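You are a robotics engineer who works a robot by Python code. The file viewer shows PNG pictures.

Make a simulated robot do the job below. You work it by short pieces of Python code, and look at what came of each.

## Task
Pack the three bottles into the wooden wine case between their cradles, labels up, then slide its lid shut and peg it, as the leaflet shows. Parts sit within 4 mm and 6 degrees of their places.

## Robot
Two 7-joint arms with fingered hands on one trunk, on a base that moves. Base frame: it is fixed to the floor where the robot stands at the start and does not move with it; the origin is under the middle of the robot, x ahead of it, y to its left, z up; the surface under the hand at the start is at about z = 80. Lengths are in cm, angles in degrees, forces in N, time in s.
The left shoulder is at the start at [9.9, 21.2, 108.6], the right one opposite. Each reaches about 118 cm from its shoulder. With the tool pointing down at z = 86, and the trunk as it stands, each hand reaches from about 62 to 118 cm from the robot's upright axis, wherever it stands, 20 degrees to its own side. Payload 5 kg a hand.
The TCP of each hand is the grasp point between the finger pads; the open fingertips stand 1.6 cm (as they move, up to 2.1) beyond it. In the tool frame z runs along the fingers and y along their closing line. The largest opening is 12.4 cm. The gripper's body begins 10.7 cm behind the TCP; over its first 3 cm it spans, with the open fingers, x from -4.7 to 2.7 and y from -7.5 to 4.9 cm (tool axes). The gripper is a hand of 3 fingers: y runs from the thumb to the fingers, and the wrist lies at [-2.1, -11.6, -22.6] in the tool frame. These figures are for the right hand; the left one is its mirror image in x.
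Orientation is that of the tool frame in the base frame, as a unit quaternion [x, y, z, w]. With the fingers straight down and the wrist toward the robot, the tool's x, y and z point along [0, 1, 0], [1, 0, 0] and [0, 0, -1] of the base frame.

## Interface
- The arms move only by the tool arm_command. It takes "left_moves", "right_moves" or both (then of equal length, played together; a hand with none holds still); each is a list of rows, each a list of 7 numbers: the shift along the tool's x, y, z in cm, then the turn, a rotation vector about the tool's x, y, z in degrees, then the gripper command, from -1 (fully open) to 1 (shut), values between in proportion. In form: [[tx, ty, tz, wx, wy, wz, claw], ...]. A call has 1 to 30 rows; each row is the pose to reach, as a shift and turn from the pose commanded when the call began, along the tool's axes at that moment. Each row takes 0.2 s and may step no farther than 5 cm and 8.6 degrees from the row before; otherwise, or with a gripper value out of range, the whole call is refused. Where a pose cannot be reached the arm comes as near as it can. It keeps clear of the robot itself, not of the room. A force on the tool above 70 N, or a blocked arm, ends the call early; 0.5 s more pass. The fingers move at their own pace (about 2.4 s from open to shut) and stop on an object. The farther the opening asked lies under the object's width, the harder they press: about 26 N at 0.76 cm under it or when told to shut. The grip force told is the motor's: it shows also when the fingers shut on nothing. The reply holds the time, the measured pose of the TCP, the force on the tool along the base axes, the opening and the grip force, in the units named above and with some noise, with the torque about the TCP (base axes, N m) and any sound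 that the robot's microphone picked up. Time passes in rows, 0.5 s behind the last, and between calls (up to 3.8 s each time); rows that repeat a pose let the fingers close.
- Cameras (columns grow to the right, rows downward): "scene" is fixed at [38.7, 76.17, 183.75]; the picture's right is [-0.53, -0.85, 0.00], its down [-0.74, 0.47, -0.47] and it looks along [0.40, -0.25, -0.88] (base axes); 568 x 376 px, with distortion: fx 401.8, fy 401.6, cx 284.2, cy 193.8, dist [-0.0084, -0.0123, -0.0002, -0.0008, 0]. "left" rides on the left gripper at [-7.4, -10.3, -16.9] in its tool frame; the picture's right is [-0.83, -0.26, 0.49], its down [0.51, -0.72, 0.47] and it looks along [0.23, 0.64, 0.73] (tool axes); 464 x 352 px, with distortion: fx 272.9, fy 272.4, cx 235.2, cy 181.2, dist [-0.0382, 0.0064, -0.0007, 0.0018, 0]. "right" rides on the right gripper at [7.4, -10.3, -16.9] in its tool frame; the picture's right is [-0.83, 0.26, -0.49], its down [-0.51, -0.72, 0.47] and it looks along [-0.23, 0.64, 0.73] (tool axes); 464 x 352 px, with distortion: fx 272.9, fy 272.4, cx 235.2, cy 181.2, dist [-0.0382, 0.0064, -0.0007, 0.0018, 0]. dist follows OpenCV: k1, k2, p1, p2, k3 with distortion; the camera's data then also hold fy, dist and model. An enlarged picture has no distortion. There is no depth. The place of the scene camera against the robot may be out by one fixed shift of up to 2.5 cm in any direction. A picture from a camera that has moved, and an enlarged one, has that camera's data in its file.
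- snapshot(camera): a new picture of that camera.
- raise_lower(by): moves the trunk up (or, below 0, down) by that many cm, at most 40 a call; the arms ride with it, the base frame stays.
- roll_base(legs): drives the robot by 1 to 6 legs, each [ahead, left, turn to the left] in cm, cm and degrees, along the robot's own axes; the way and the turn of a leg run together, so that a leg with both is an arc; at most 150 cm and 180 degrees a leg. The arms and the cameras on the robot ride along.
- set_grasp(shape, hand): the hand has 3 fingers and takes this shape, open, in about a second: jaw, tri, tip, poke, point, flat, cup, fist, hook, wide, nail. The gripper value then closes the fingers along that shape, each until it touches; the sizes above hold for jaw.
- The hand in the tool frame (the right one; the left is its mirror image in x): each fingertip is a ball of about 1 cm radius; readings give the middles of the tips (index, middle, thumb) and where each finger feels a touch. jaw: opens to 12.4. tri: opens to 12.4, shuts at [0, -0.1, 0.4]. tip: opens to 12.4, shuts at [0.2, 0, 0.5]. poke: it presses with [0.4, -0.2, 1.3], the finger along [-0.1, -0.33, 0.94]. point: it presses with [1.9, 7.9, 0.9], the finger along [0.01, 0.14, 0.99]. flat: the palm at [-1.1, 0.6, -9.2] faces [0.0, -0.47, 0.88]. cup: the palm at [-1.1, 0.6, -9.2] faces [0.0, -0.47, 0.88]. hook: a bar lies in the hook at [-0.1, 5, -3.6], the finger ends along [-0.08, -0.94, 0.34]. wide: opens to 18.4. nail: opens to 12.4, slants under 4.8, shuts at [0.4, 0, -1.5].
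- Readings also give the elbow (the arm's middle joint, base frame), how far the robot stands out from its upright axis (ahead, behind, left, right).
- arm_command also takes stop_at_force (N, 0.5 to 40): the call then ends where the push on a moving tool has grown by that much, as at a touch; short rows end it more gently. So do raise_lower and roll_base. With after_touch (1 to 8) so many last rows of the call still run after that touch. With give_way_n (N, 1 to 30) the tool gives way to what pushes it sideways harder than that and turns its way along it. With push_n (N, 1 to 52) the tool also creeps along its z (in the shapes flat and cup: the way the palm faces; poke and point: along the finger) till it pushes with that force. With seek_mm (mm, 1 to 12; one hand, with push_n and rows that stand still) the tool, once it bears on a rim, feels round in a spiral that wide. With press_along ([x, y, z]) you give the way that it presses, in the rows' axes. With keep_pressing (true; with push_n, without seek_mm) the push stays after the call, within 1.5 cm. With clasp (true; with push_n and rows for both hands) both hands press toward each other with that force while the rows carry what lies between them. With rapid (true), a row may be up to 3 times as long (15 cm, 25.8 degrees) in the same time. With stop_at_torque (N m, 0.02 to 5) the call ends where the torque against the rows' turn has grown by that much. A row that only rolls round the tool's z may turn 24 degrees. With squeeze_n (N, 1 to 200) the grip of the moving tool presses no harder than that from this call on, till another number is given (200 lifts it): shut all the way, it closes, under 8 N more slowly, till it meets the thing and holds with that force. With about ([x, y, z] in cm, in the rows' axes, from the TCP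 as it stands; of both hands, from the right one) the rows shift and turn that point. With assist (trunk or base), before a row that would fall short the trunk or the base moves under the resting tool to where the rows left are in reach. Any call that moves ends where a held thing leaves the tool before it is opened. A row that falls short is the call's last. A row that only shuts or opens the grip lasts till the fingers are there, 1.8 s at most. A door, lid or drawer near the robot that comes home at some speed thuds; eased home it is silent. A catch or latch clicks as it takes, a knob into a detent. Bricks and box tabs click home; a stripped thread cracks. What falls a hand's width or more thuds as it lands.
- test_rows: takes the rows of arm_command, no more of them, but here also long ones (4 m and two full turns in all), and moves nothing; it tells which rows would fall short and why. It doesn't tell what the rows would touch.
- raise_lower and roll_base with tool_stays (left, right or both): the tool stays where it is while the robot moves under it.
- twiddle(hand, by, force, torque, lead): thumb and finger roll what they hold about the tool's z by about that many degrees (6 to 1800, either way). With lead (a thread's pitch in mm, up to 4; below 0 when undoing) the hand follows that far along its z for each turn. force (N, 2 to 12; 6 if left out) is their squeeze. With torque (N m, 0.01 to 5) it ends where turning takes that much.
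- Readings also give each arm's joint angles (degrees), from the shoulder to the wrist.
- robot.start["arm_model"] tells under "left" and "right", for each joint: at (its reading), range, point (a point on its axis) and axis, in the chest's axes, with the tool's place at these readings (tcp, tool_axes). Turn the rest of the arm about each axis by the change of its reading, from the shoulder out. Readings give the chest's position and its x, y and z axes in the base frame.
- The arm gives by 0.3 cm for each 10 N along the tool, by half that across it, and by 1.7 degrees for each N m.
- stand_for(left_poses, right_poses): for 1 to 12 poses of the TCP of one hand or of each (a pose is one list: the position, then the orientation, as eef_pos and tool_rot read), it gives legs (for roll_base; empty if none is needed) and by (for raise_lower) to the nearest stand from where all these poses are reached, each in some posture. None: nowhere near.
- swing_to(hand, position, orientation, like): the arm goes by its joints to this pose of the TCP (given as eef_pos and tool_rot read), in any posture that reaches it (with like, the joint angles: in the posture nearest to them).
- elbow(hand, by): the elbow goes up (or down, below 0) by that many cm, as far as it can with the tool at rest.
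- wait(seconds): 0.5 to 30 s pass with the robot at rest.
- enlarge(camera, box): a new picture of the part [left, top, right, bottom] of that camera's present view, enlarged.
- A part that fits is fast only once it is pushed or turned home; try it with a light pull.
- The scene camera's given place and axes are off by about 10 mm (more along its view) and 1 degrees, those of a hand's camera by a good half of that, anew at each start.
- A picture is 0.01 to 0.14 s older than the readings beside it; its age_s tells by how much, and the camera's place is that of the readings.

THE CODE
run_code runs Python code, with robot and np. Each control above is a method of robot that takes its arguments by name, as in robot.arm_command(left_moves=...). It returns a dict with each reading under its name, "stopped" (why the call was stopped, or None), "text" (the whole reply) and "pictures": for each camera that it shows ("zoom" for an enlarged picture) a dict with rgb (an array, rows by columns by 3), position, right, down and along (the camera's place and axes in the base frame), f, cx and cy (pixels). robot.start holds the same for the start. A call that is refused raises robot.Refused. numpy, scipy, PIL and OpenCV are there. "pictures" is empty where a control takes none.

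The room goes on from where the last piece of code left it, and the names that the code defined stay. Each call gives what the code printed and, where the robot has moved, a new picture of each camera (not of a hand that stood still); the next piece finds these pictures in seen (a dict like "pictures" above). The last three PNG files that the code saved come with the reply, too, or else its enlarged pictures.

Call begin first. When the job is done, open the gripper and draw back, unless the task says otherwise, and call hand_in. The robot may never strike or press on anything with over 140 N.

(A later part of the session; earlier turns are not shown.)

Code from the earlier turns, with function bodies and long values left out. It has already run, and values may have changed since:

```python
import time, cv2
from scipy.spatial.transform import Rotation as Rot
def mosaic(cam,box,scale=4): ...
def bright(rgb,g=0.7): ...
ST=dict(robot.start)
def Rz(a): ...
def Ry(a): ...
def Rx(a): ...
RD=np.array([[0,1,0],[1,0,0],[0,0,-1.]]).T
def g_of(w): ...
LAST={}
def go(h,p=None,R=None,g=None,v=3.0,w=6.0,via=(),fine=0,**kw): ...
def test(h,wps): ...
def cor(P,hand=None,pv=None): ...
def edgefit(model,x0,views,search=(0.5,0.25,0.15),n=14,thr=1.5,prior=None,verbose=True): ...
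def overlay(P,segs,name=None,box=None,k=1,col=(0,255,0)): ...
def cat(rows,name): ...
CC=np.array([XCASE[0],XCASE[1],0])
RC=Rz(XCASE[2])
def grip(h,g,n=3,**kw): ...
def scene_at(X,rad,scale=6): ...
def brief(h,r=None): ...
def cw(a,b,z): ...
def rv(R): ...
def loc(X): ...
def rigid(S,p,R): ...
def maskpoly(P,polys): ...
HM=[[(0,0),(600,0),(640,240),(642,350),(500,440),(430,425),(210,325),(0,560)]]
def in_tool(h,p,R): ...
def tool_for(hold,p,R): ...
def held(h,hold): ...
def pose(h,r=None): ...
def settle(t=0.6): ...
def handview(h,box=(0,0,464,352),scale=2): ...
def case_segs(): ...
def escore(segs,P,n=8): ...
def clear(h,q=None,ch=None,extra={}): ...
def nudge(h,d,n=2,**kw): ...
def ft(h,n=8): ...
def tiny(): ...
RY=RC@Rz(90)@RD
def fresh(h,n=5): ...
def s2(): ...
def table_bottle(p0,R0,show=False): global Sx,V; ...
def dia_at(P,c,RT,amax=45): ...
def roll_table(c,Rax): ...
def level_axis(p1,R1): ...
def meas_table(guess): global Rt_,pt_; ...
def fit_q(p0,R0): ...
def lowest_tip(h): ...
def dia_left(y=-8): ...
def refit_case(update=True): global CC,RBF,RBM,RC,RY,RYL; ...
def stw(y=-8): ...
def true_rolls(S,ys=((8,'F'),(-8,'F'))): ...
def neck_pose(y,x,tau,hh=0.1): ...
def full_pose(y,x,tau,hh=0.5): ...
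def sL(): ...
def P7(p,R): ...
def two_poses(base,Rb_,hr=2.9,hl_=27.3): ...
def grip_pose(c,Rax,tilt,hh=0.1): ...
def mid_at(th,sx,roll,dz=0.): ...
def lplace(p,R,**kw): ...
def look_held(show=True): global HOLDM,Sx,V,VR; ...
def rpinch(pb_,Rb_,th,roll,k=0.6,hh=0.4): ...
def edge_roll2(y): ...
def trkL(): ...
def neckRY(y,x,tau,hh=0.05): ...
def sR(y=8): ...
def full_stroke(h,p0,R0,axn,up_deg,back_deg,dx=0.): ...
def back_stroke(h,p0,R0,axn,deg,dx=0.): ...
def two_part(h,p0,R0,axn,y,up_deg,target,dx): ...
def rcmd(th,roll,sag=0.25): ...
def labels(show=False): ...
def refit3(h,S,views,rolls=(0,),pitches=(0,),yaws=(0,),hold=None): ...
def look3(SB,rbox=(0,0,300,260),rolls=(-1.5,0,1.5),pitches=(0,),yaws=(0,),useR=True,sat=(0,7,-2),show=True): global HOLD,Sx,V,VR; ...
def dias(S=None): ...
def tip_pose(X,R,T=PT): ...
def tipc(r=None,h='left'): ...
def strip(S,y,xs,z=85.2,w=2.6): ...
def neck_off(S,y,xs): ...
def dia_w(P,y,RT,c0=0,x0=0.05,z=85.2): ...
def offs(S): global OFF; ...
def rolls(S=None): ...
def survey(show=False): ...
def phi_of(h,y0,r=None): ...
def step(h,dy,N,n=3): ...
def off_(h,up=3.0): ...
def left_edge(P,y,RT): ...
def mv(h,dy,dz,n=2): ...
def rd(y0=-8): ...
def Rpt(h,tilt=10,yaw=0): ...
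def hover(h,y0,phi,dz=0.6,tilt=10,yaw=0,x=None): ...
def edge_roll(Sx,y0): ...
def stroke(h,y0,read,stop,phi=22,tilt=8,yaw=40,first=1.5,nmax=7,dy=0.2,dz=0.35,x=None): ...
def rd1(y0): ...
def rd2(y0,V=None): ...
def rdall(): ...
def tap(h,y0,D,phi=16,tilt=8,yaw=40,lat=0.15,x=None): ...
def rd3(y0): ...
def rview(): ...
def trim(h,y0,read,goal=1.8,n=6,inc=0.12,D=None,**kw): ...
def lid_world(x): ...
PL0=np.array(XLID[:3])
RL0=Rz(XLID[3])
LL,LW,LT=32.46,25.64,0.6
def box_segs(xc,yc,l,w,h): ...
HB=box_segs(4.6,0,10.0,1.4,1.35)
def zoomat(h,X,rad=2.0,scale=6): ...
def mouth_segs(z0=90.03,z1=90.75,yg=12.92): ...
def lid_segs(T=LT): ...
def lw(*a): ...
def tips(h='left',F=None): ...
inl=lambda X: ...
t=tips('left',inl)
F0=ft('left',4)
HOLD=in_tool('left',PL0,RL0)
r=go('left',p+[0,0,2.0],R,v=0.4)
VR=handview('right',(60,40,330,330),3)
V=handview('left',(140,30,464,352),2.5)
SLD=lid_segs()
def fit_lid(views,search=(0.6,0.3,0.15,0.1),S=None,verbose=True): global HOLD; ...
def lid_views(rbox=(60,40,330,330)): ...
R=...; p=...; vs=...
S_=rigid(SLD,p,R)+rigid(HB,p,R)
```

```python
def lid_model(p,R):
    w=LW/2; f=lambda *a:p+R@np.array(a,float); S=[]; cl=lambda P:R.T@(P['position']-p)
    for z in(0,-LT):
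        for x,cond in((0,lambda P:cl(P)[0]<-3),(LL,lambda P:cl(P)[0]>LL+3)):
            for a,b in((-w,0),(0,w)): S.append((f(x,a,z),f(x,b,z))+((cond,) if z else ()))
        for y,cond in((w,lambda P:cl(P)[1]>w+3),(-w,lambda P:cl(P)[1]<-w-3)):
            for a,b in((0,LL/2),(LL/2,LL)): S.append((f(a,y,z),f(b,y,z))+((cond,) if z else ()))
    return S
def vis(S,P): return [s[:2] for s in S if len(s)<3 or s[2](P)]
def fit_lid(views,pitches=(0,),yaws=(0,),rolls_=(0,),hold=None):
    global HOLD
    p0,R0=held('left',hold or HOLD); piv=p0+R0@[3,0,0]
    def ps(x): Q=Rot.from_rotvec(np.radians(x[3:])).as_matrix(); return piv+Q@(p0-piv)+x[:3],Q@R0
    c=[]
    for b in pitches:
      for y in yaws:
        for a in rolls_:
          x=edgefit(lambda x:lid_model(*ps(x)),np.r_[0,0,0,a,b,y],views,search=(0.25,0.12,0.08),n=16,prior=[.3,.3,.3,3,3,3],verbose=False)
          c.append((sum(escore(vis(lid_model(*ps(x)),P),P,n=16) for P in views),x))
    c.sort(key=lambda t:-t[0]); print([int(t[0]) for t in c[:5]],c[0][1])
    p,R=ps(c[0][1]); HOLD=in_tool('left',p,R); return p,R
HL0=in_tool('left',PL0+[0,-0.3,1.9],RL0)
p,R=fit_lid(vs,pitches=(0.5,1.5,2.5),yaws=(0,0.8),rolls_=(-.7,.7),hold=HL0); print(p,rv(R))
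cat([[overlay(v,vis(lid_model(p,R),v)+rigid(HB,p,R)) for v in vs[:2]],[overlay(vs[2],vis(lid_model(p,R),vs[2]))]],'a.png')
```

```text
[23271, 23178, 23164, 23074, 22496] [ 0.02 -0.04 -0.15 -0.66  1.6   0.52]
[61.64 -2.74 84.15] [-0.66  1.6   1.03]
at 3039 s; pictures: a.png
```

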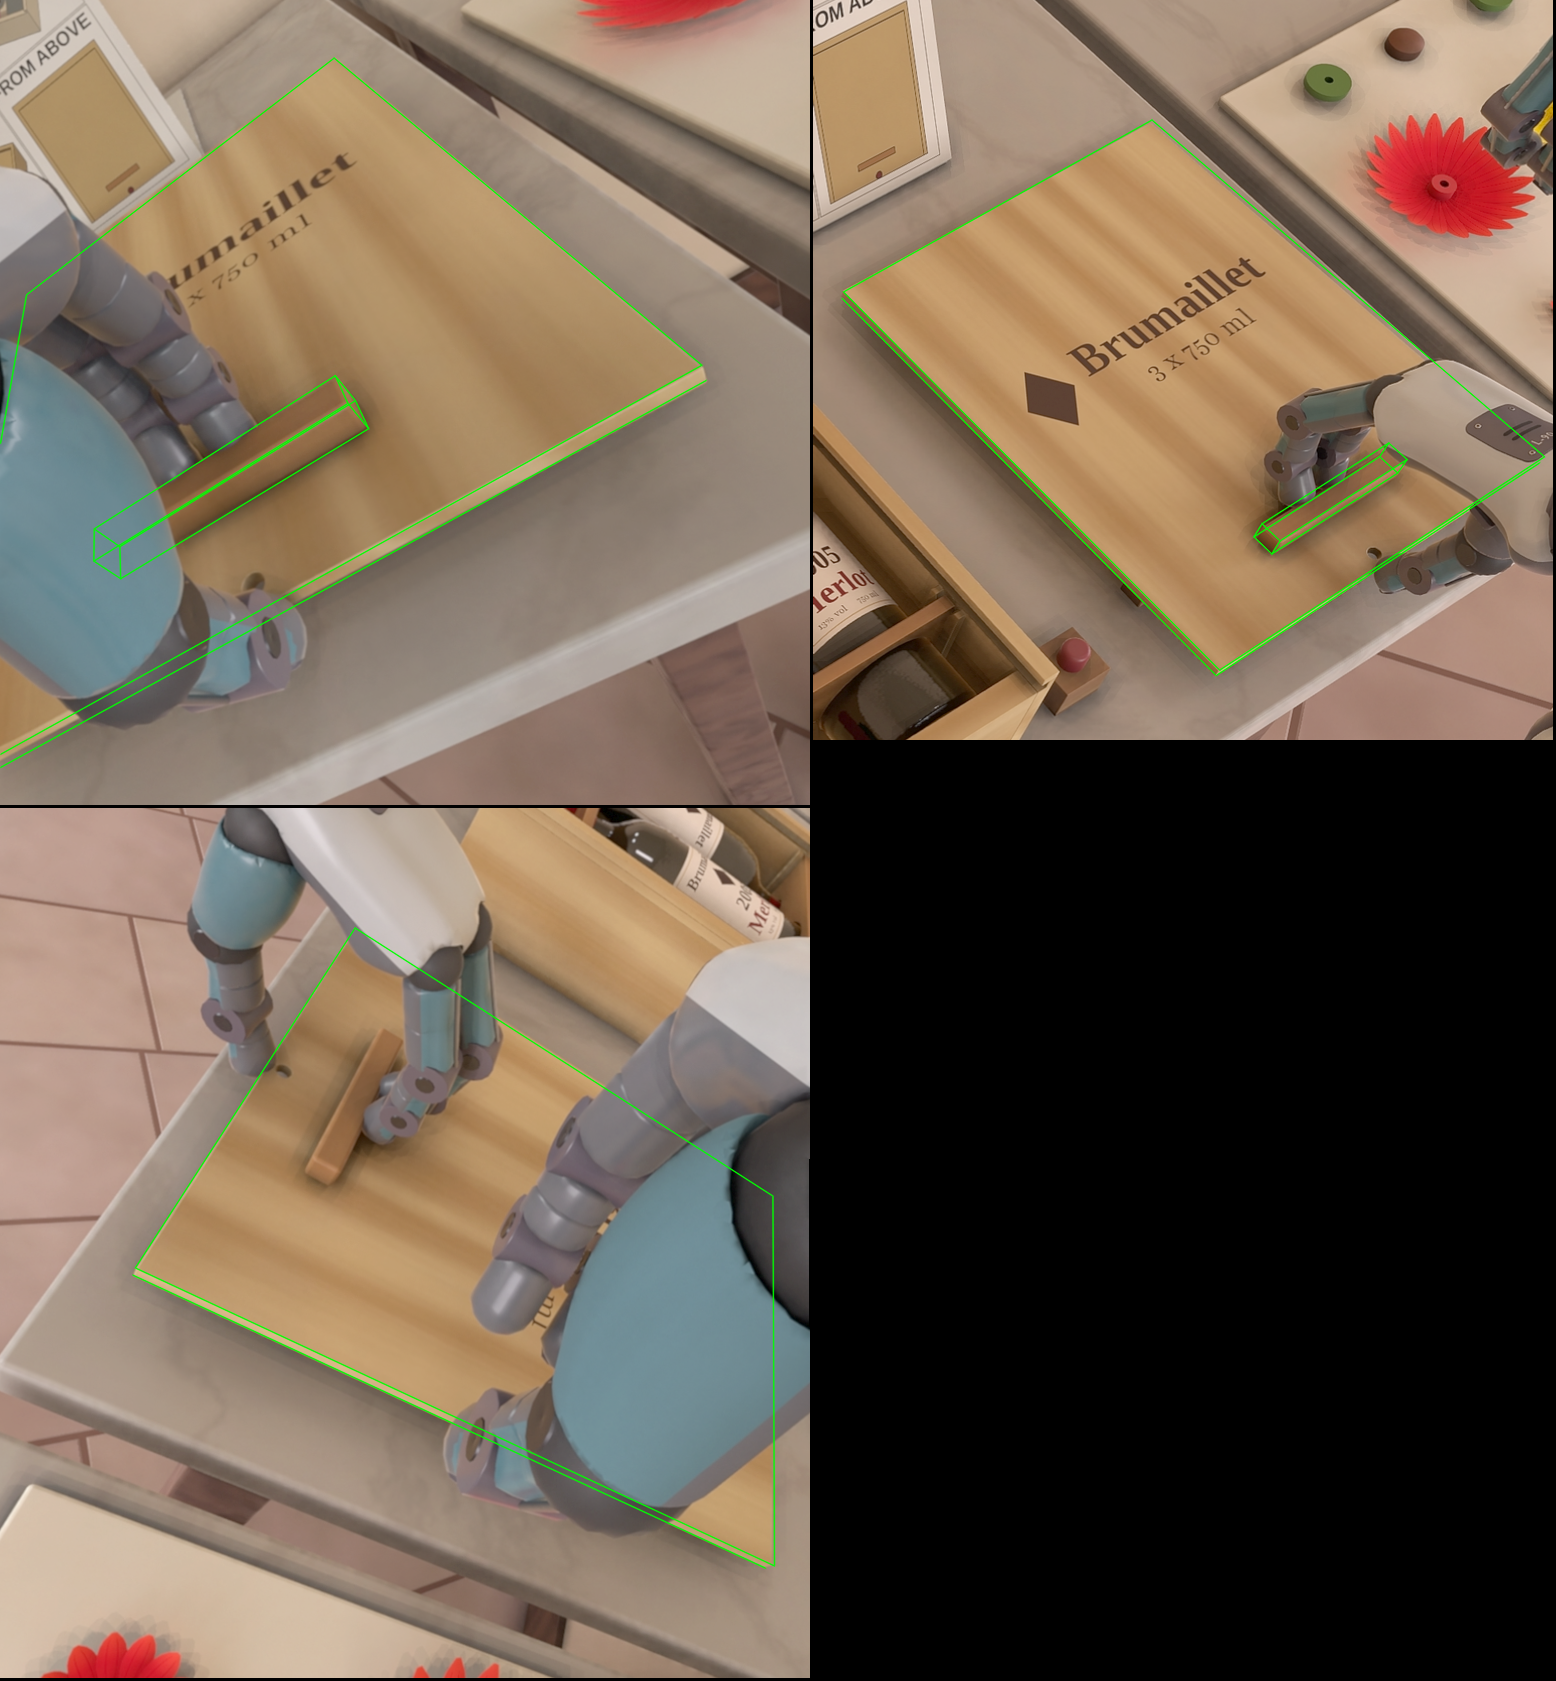

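```python
def lid_by(corner,X,yaw=0,pitch=0,roll=0):
    """lid pose with its far bottom corner (side +1 left, -1 right, 0 middle) at case point X"""
    R=RC@Rz(yaw)@Ry(pitch)@Rx(roll); return cw(*X)-R@[LL,corner*LW/2,-LT],R
def lstate():
    p,R=held('left',HOLD); c=[loc(p+R@[LL,s*LW/2,-LT]) for s in(1,-1)]
    return f"farL={c[0]} farR={c[1]} near={loc(p+R@[0,0,-LT])} rot={rv(RC.T@R)} F={LAST['r'].get('left_mean force',ST['left_force'])} T={ST['left_ft_torque']}"
def lplace(p,R,**kw):
    r=go('left',*tool_for(HOLD,p,R),**kw); return r
p,R=held('left',HOLD)
r=lplace(p+[0,0,10],RL0,v=1.0,w=1); assert not r['stopped']
r=lplace(*lid_by(0,(13,0,93.6)),v=1.6,w=1); assert not r['stopped']; print(lstate(),ST['left_fingertips'])
r=lplace(*lid_by(0,(-15,0,93.2)),v=1.6,w=1); assert not r['stopped']; print(lstate(),ST['left_fingertips'])
r=go('right',(62,2,100),Rz(-40)@RY,v=3,fine=1); print(r['stopped'],clear('right'))
fresh('right',3); fresh('left',4)
vs=lid_views((0,0,300,300)); p,R=fit_lid(vs,pitches=(-1,0,1),yaws=(-1,0,1),rolls_=(0,)); print(lstate())
C_=rigid(case_segs(),CC,RC)
cat([[overlay(v,vis(lid_model(p,R),v)+C_) for v in vs[:2]],[overlay(vs[2],vis(lid_model(p,R),vs[2])+C_)]],'a.png')
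```

```text
farL=[13.19 12.98 93.6 ] farR=[ 13.23 -12.66  93.57] near=[-19.25   0.12  93.55] rot=[ 0.06 -0.06  0.08] F=[1.0, -0.1, -2.7] T=[-0.02, 0.35, -0.01] [[-0.88, 3.06, 0.45], [1.59, 3.19, 0.57], [0.0, -3.58, 0.45]]
farL=[-15.04  12.79  93.13] farR=[-15.04 -12.85  93.13] near=[-47.5   -0.03  93.08] rot=[-0.   -0.09 -0.01] F=[0.5, -0.2, -3.5] T=[0.0, 0.34, -0.02] [[-0.88, 3.06, 0.45], [1.59, 3.2, 0.45], [0.0, -3.58, 0.45]]
None {}
[24272, 23699, 23559, 23407, 21817] [-0.03  0.07  0.12 -0.03 -0.59 -0.29]
farL=[-15.04  12.85  93.6 ] farR=[-15.11 -12.79  93.7 ] near=[-47.53   0.12  93.24] rot=[-0.22 -0.73 -0.15] F=[-0.52, -0.04, -2.36] T=[0.02, 0.31, -0.01]
at 3060 s; pictures: scene, right, left, a.png
```

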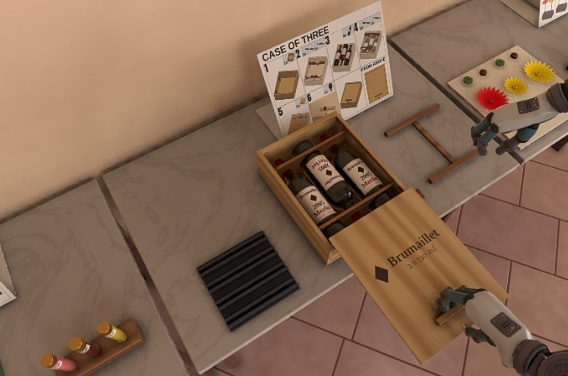

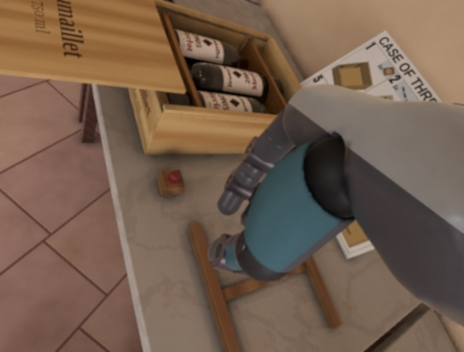

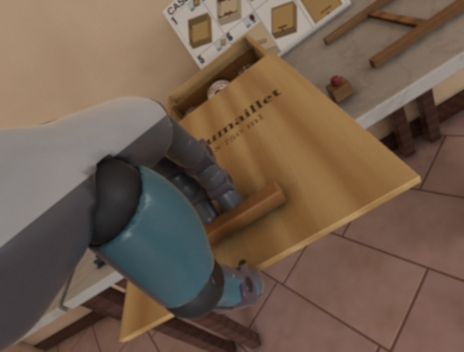

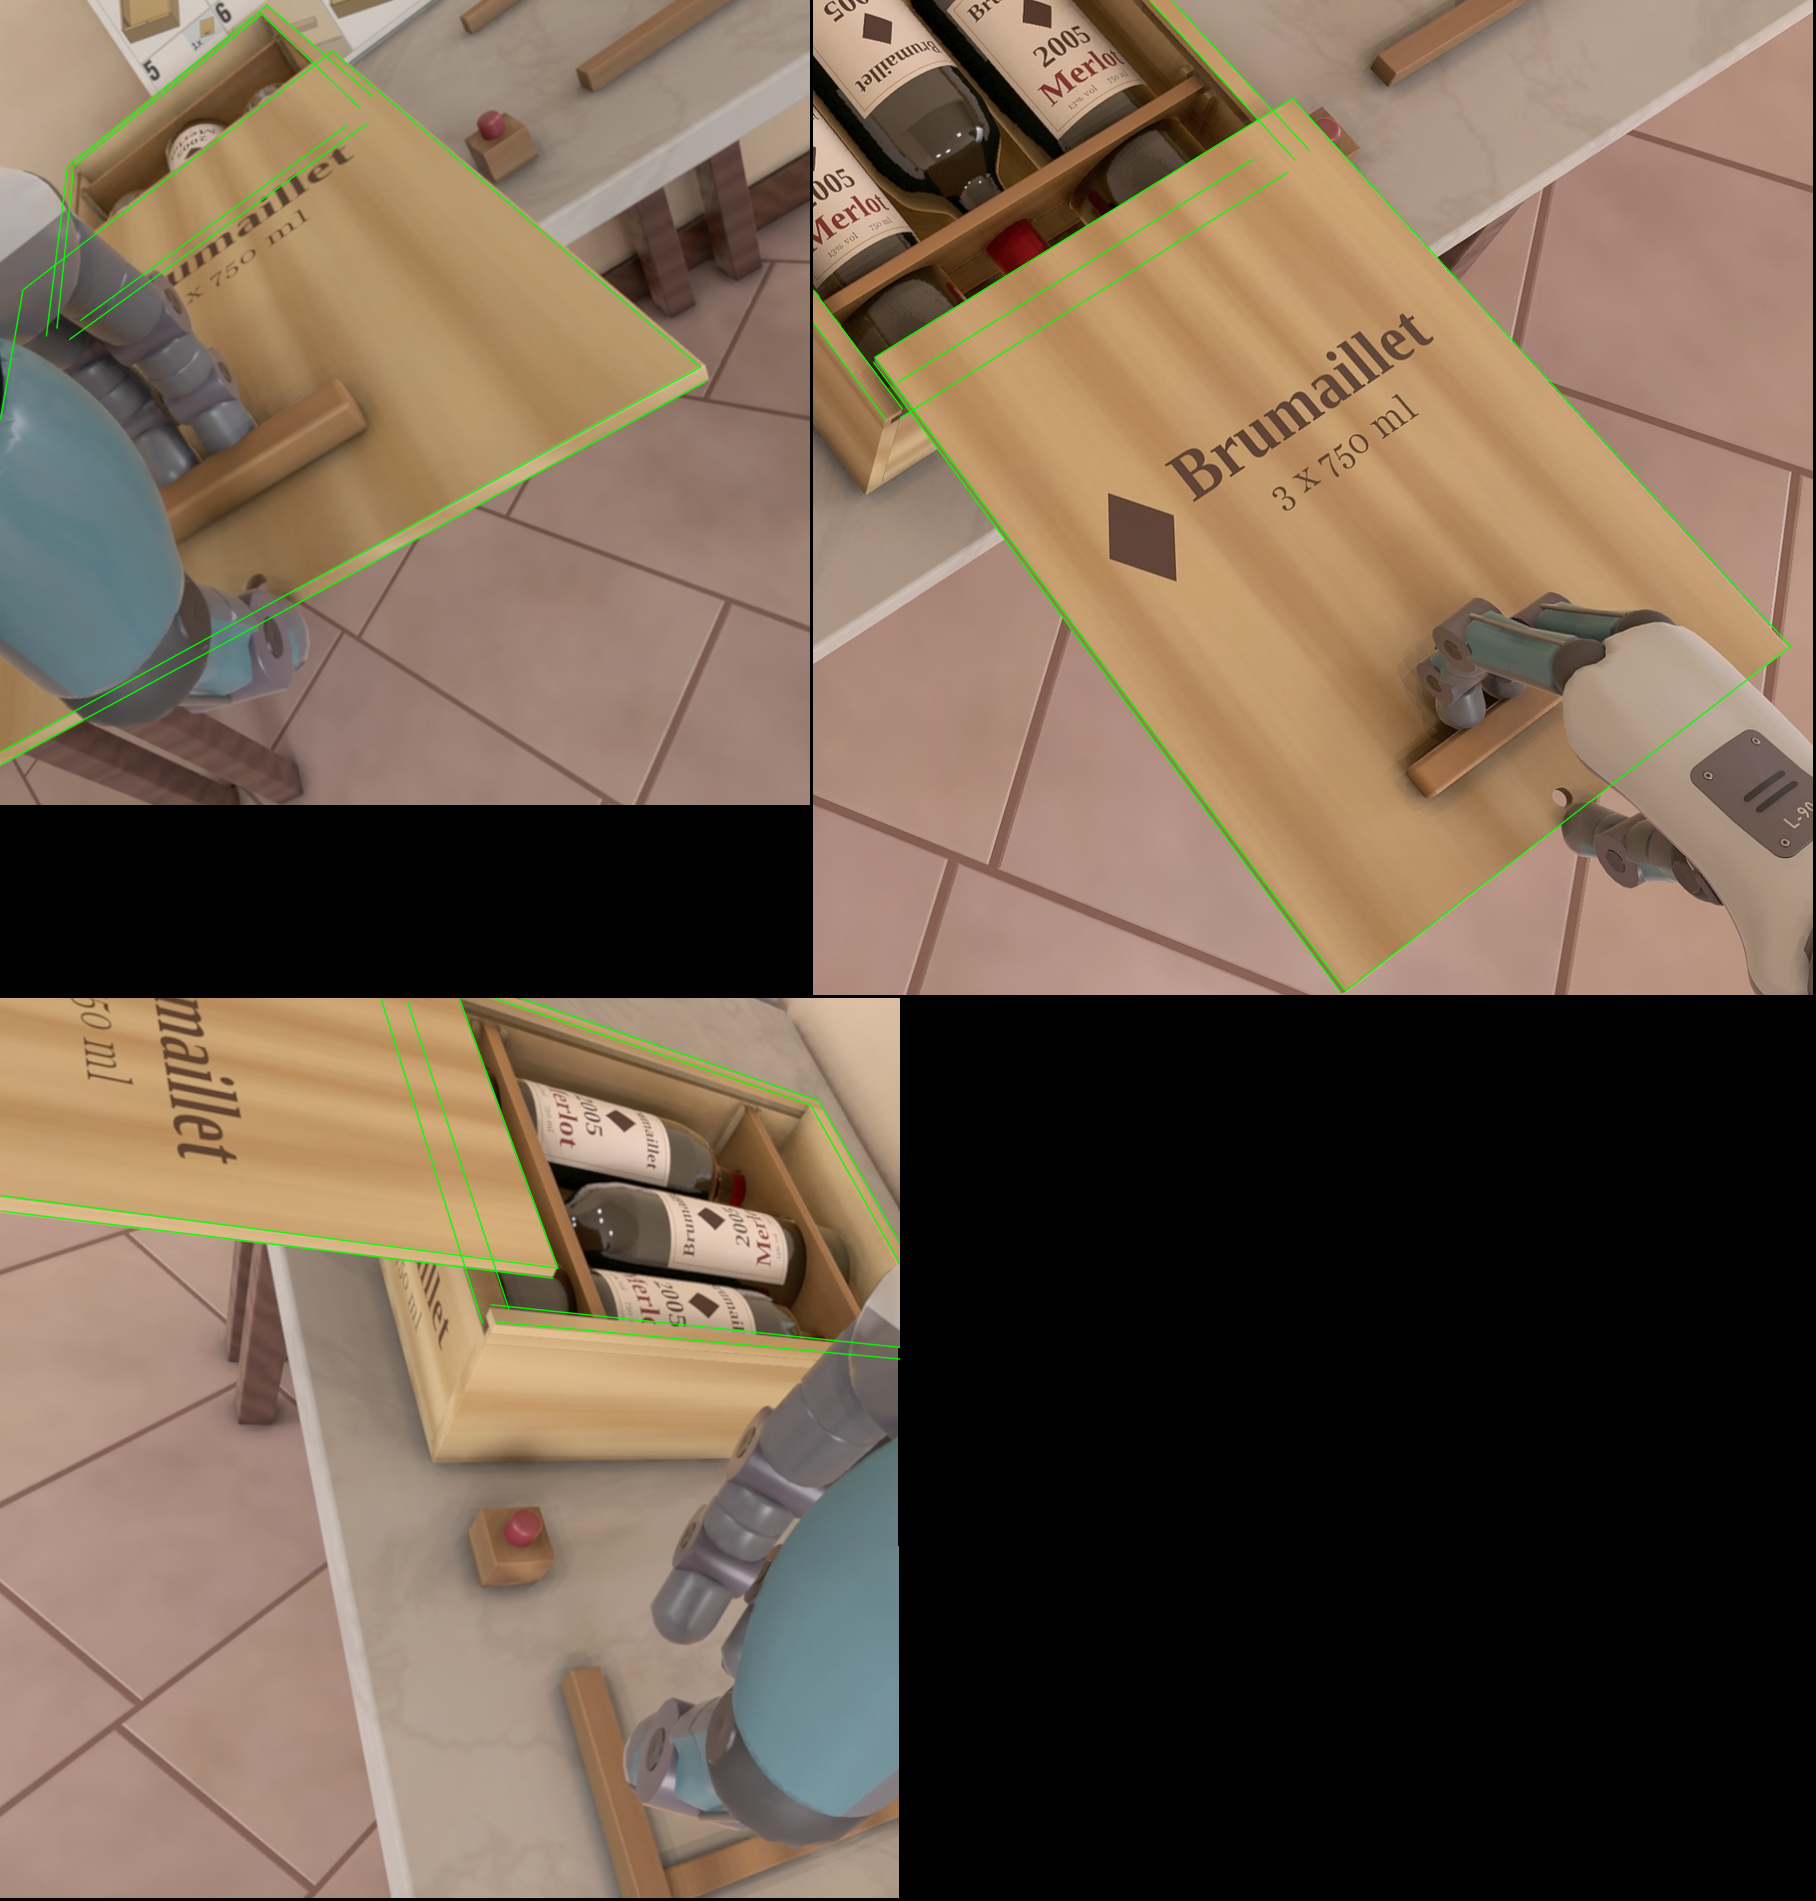

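```python
def lid_look(show=True,own=False,**kw):
    global vs
    fresh('left',3)
    vs=lid_views((0,0,300,300))
    S0_=case_segs()[[i for i,s in enumerate(case_segs()) if max(s[0][0],s[1][0])>0]]
    VR=vs[2]; d=edgefit(lambda x: rigid(S0_,CC+x[:3],RC),np.zeros(3),[VR],search=(0.25,0.12,0.08),n=40,prior=[.1,.1,.1],verbose=False); VR['position']=VR['position']-d
    p,R=fit_lid(vs if own else vs[1:],**{**dict(pitches=(-.6,0,.6),yaws=(-.5,0,.5)),**kw}); print('cam',d,lstate(),ST['time_s'])
    if show:
        M=rigid(mouth_segs(),CC,RC); A=zoomat('right',cw(-17,-12.7,90.4),3.5); A['position']=A['position']-d; B=scene_at(cw(-17,12.7,90.4),4,6)
        cat([[cv2.resize(bright(A['rgb']),None,fx=1.5,fy=1.5),cv2.resize(bright(B['rgb']),None,fx=3,fy=3,interpolation=cv2.INTER_CUBIC)],[overlay(A,vis(lid_model(p,R),A)+M,k=1.5),overlay(B,vis(lid_model(p,R),B)+M,k=3)]],'a.png')
    else: tiny()
r=lplace(*lid_by(1,(-16.0,11.6,92.0),yaw=-3.5,pitch=0.2),v=1,w=1,fine=1); assert not r['stopped']
lid_look()
```

```text
[17782, 17739, 15628, 15621, 15621] [ 0.03  0.05  0.08  0.51 -0.44 -1.26]
cam [-0.11 -0.13 -0.03] farL=[-15.88  11.05  92.34] farR=[-17.89 -14.51  92.18] near=[-49.25   0.82  92.17] rot=[ 0.35 -0.17 -4.5 ] F=[0.34, -0.1, -2.12] T=[0.04, 0.29, -0.02] 3063.1
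at 3063 s; pictures: scene, left, a.png
```

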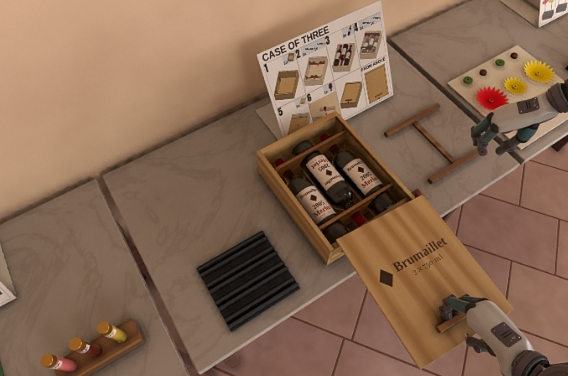

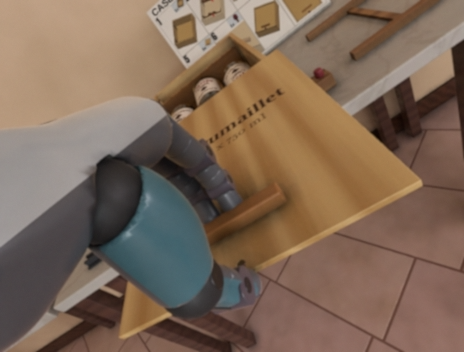

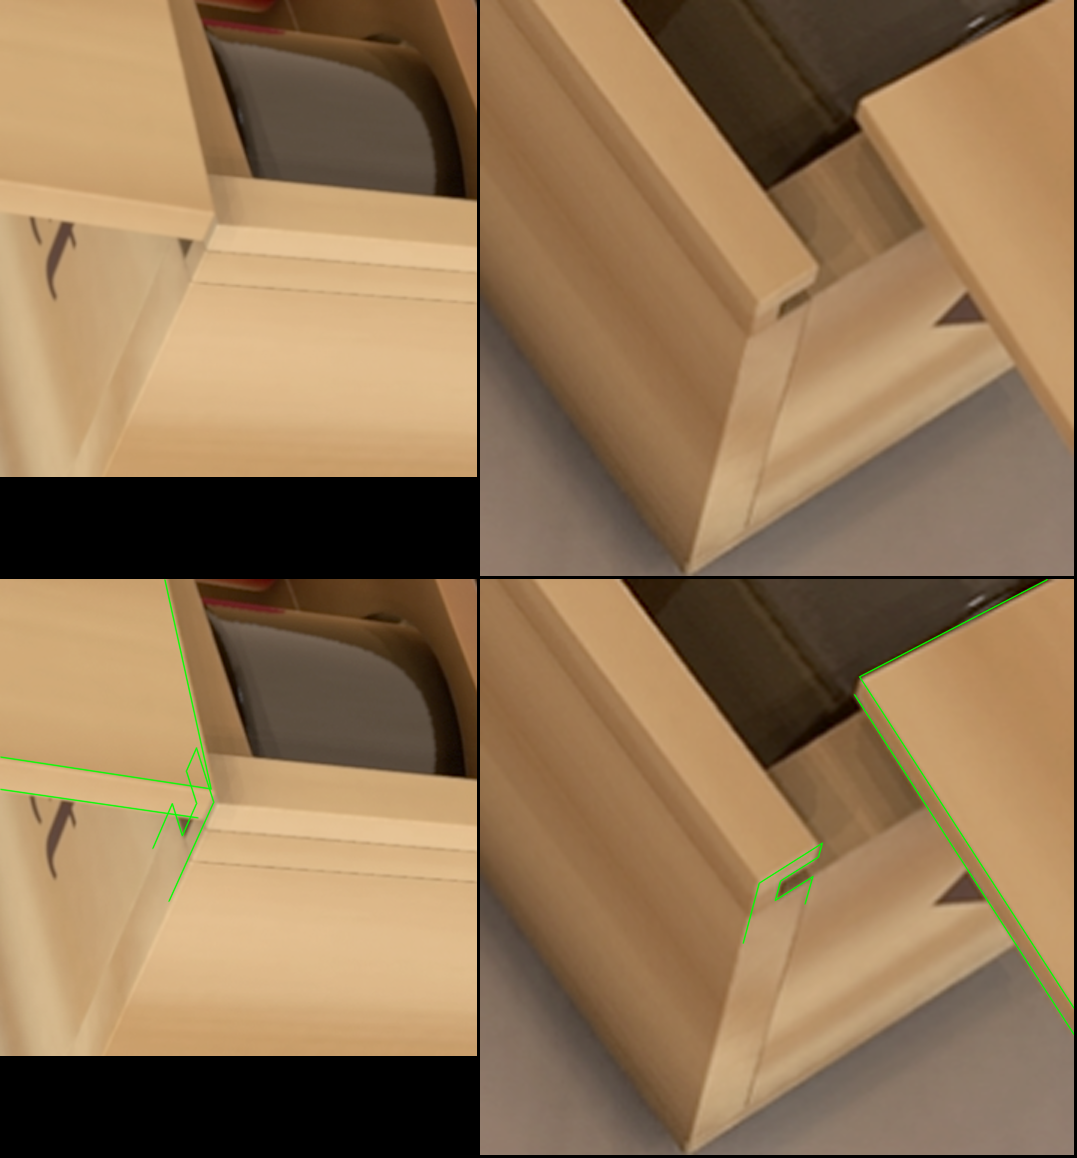

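```python
r=lplace(*lid_by(1,(-16.05,11.6,91.6),yaw=-3.6,pitch=0.2),v=0.4,w=0.3); assert not r['stopped']
lid_look(False)
r=lplace(*lid_by(1,(-16.05,11.7,90.55),yaw=-3.5,pitch=0.2),v=0.3,w=0.3,stop_at_force=2.5); assert not r['stopped']
lid_look()
```

```text
[17544, 17542, 17540, 17539, 17538] [-0.01 -0.13 -0.03 -0.27  0.13  1.29]
cam [-0.1  -0.13 -0.03] farL=[-16.2   11.95  91.67] farR=[-17.42 -13.66  91.74] near=[-49.23   0.69  91.7 ] rot=[-0.17 -0.01 -2.72] F=[0.07, -0.38, -2.04] T=[0.04, 0.3, 0.05] 3065.9
[17484, 17483, 17481, 17479, 17474] [-0.02  0.07 -0.02 -0.04  0.    0.01]
cam [-0.1  -0.13 -0.03] farL=[-16.13  11.87  90.41] farR=[-17.59 -13.73  90.42] near=[-49.27   0.91  90.66] rot=[ 0.    0.43 -3.26] F=[0.3, 0.37, -2.04] T=[0.01, 0.31, 0.0] 3068.9
at 3069 s; pictures: scene, left, a.png
```

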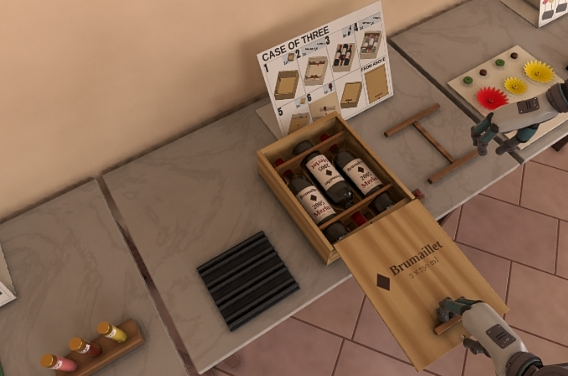

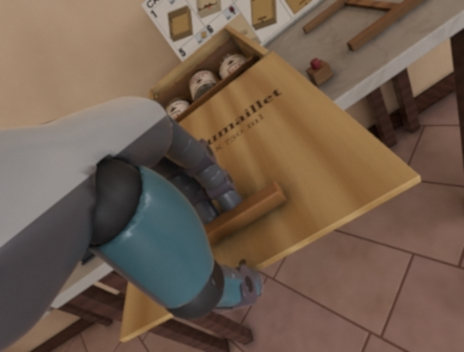

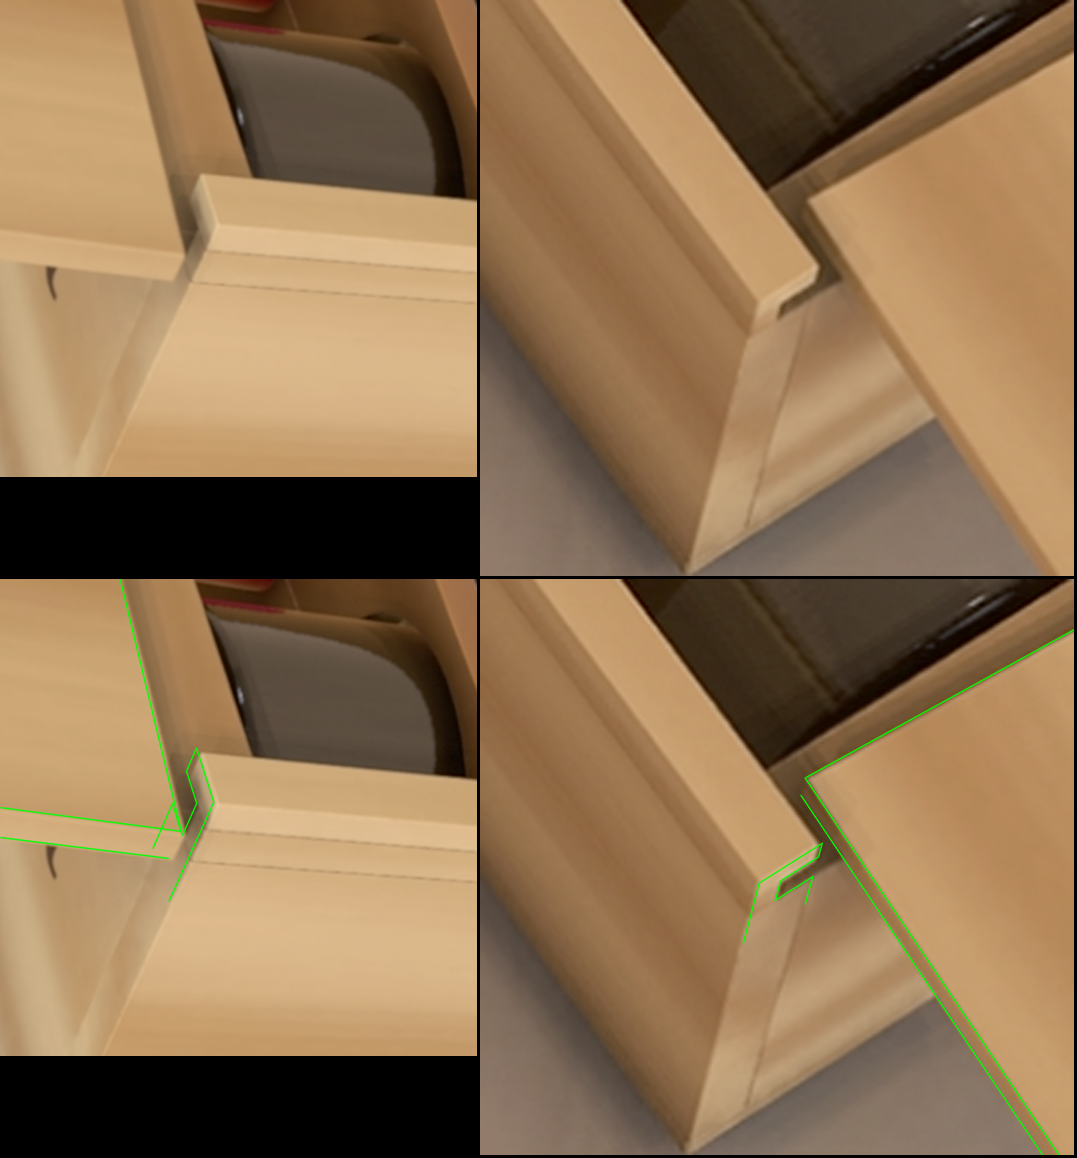

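```python
r=lplace(*lid_by(1,(-16.1,11.85,89.75),yaw=-3.3,pitch=0.2),v=0.25,w=0.3,stop_at_force=2.5); assert not r['stopped']
print(ft('left',2)); HF=HOLD
lid_look()
```

```text
(array([-0.05,  0.1 , -1.81]), array([0.01, 0.25, 0.  ]))
[17474, 17473, 17473, 17473, 17465] [-0.01  0.04  0.03  0.42 -0.83 -0.83]
cam [-0.1  -0.12 -0.03] farL=[-15.94  11.54  90.17] farR=[-17.78 -14.03  89.96] near=[-49.24   1.09  89.8 ] rot=[ 0.45 -0.48 -4.12] F=[-0.28, 0.06, -2.46] T=[0.01, 0.21, -0.02] 3073.2
at 3073 s; pictures: scene, left, a.png
```

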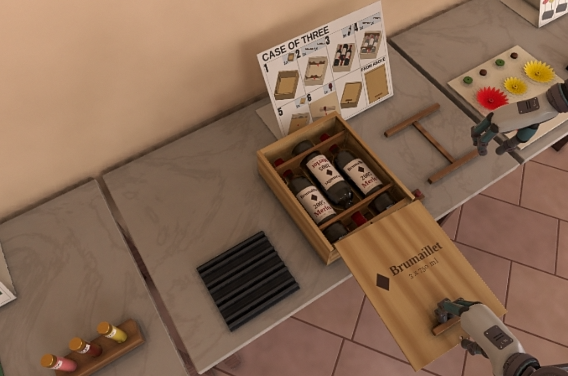

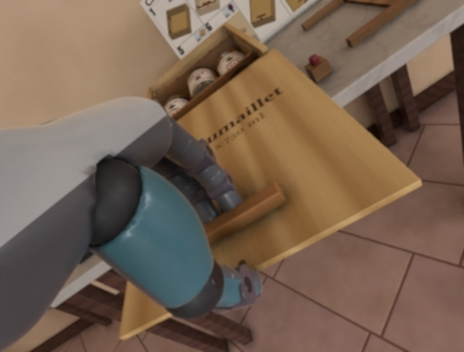

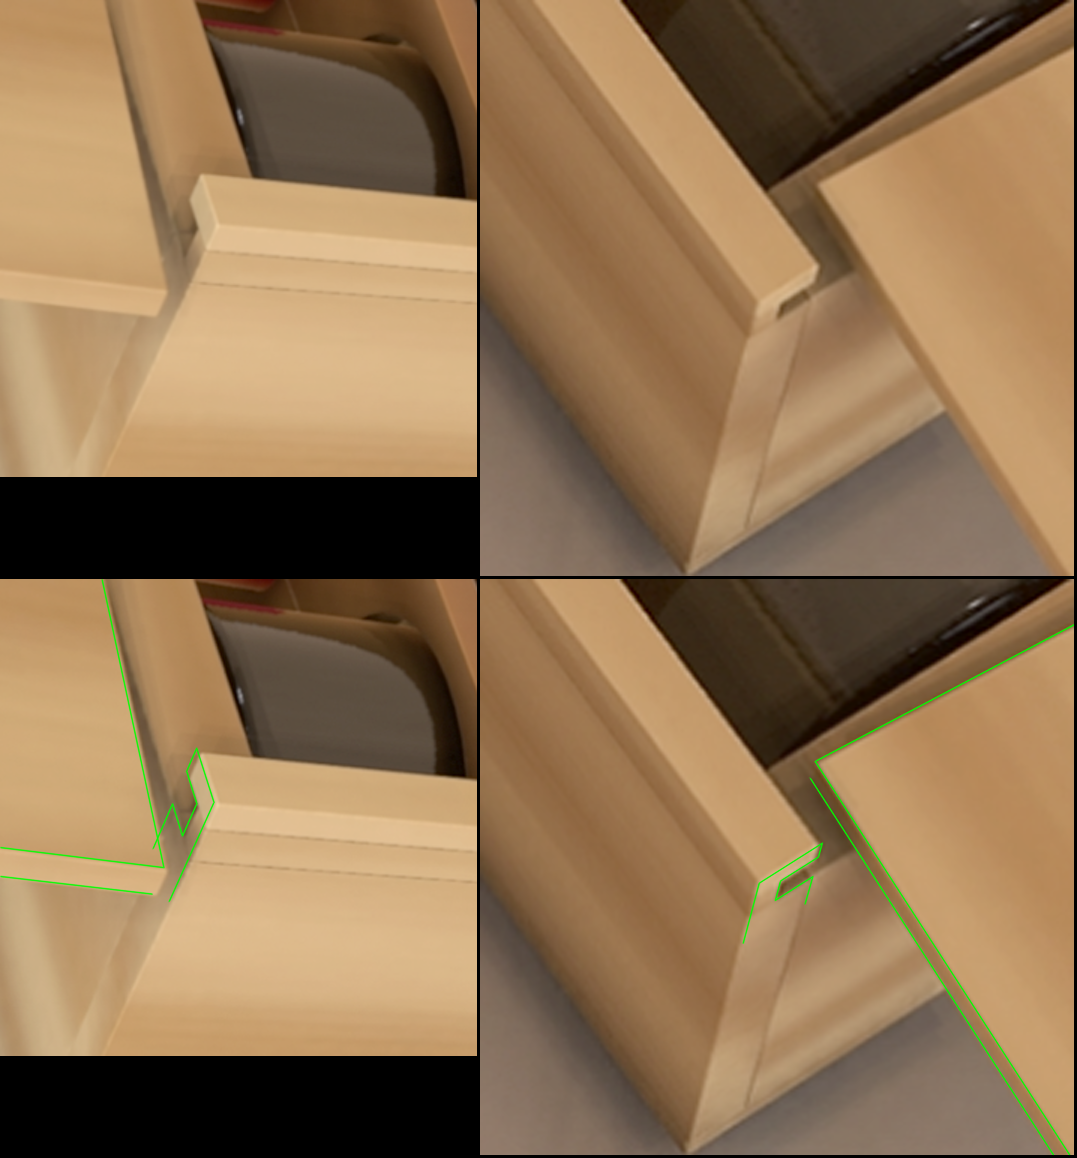

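```python
r=lplace(*lid_by(1,(-16.0,11.9,89.95),yaw=-3.5,pitch=0.1,roll=-0.25),v=0.2,w=0.2,stop_at_force=2.5); assert not r['stopped']
r=lplace(*lid_by(1,(-16.0,12.85,89.95),yaw=-3.3,pitch=0.1,roll=-0.25),v=0.25,w=0.2,stop_at_force=2.5); assert not r['stopped']
lid_look()
```

```text
[17242, 17239, 17236, 17236, 17234] [ 0.03 -0.04 -0.08 -0.12 -0.65  0.37]
cam [-0.07 -0.09 -0.05] farL=[-16.02  12.9   90.13] farR=[-17.34 -12.7   90.16] near=[-49.1    1.78  89.92] rot=[-0.08 -0.4  -2.97] F=[0.05, 0.16, -2.33] T=[0.06, 0.28, -0.08] 3077.8
at 3078 s; pictures: scene, left, a.png
```

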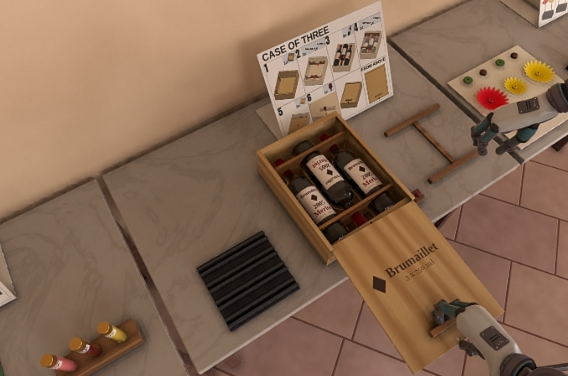

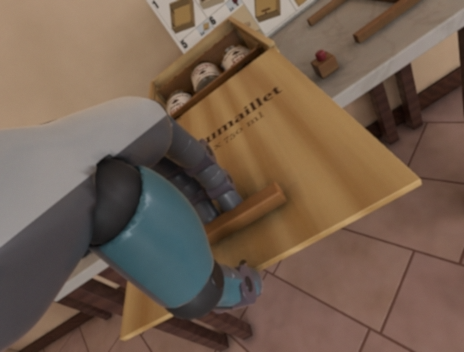

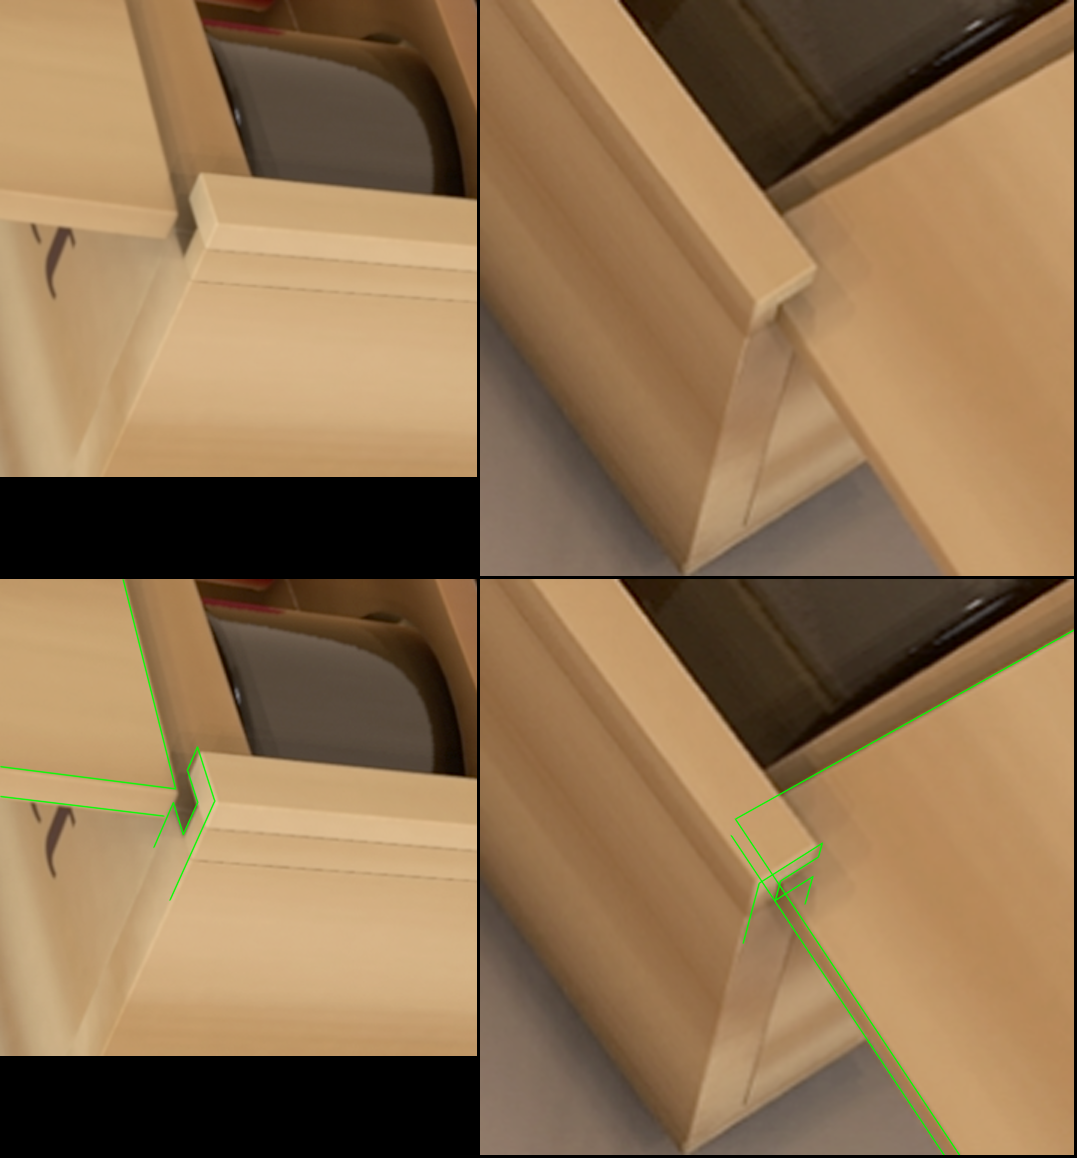

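```python
r=lplace(*lid_by(1,(-16.02,12.88,90.03),yaw=-2.97,pitch=-0.1,roll=0.2),v=0.2,w=0.2,stop_at_force=2.5); assert not r['stopped']
print(ft('left',1))
r=lplace(*lid_by(1,(-16.02,12.88,90.03),yaw=-1.0,pitch=-0.1,roll=0.2),v=0.2,w=0.25,stop_at_force=2.5); print(r['stopped'])
lid_look()
```

```text
(array([ 0.22, -0.24, -2.44]), array([ 0.01,  0.27, -0.09]))
   * heard thud, thud
STOPPED: stopped in row 4 (left hand): the held thing left the tool; the commanded pose is now the measured one
stopped in row 4 (left hand): the held thing left the tool; the commanded pose is now the measured one
[5733, 5591, 5586, 5482, 5464] [ 0.11  0.13  0.01  0.05 -0.77 -0.95]
cam [-0.07 -0.08 -0.04] farL=[-15.75  12.77  90.67] farR=[-17.21 -12.83  90.63] near=[-48.88   1.82  90.07] rot=[ 0.07 -1.03 -3.26] F=[0.34, 0.16, 0.22] T=[0.0, 0.0, 0.01] 3083.0
at 3084 s; pictures: scene, left, a.png
```

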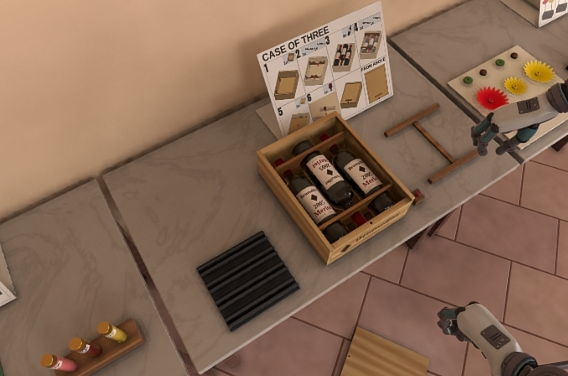

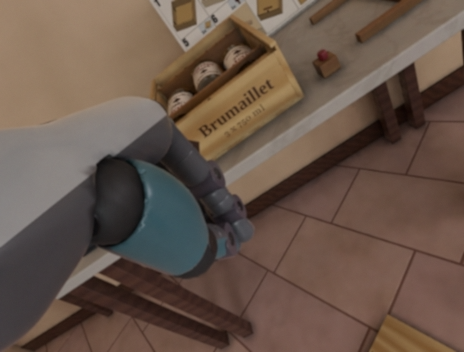

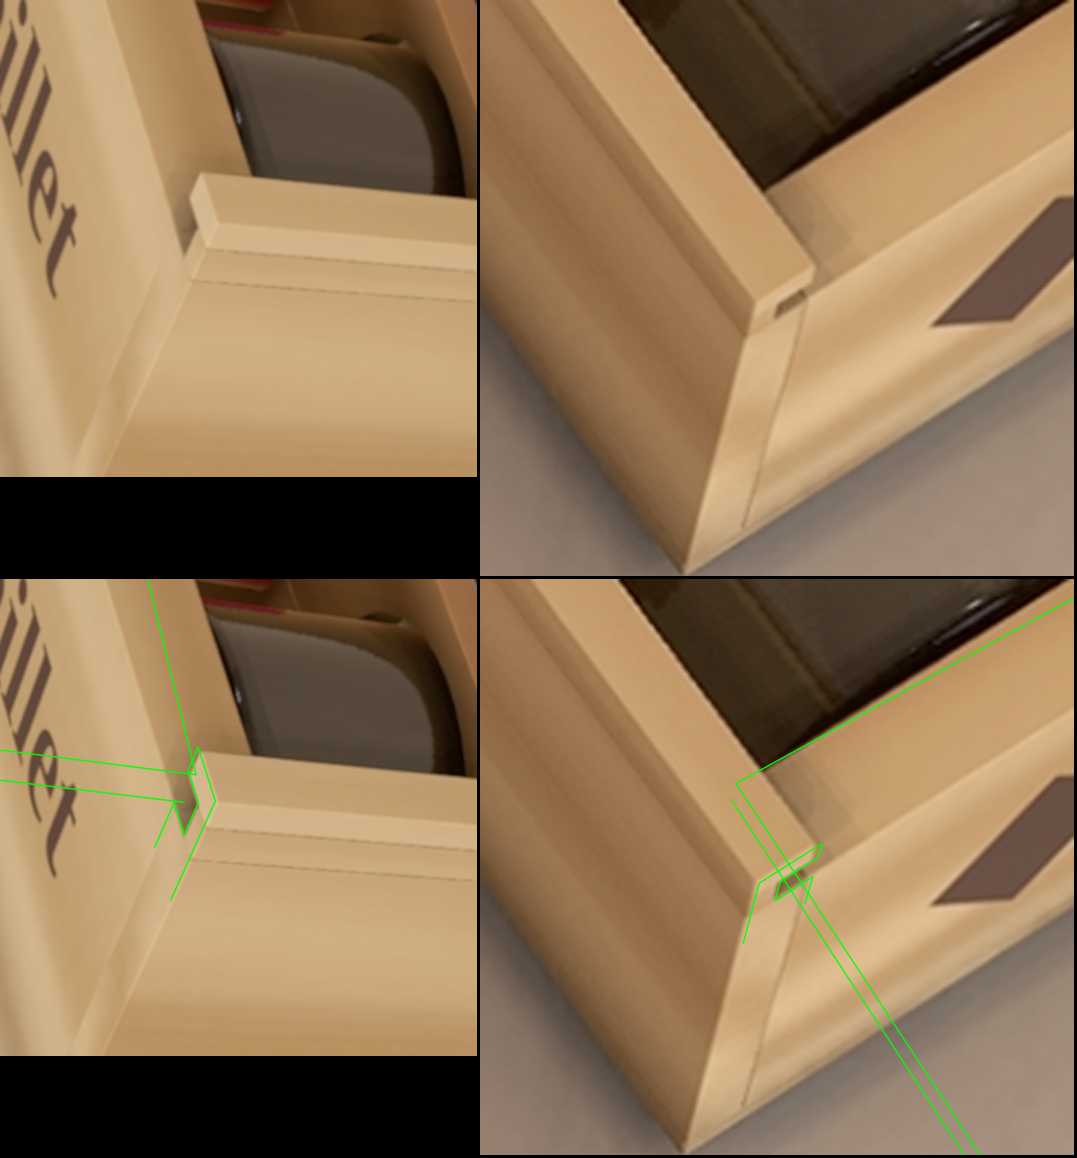

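```python
print(brief('left')); print(ST['trunk travel left (down, up)'],ST['chest position'],ST['stands out'])
r=grip('left',g_of(4),2)
fresh('left',2); p,R=pose('left')
Rv=Ry(35)@RD
print(test('left',[((42,45,105),Rv)]).split('\n')[0])
r=go('left',(42,48,105),Rv,v=3); print(r['stopped'],brief('left')); fresh('left',3)
FV1=handview('left',(0,0,464,352),2.5)
FS=cor(mosaic('scene',[300,280,480,376],6)); FS['mask']=False
cat([[FV1['rgb']],[FS['rgb']]],'a.png')
```

```text
left p=[34.5  36.22 91.57] z=[ 0.18  0.   -0.98] y=[ 0.98 -0.02  0.18] F=[0.34, 0.16, 0.22] T=[0.0, 0.0, 0.01] open=0.0 gf=26.0 q=[71.6, 92.9, -55.6, 132.8, 41.1, -47.1, 60.5] touch=None stop=None
[-39.6, 16.8] [-19.5, -4.56, 121.14] [94.1, 27.2, 77.3, 45.1]
every row is in reach
None left p=[ 41.81  47.72 105.1 ] z=[-0.58  0.   -0.82] y=[ 0.82 -0.   -0.58] F=[-1.0, 0.4, -0.6] T=[0.0, 0.0, -0.03] open=3.84 gf=0.1 q=[100.4, 64.9, -49.7, 86.5, 79.3, -109.8, 16.8] touch=None stop=None
at 3091 s; pictures: scene, left, a.png
```

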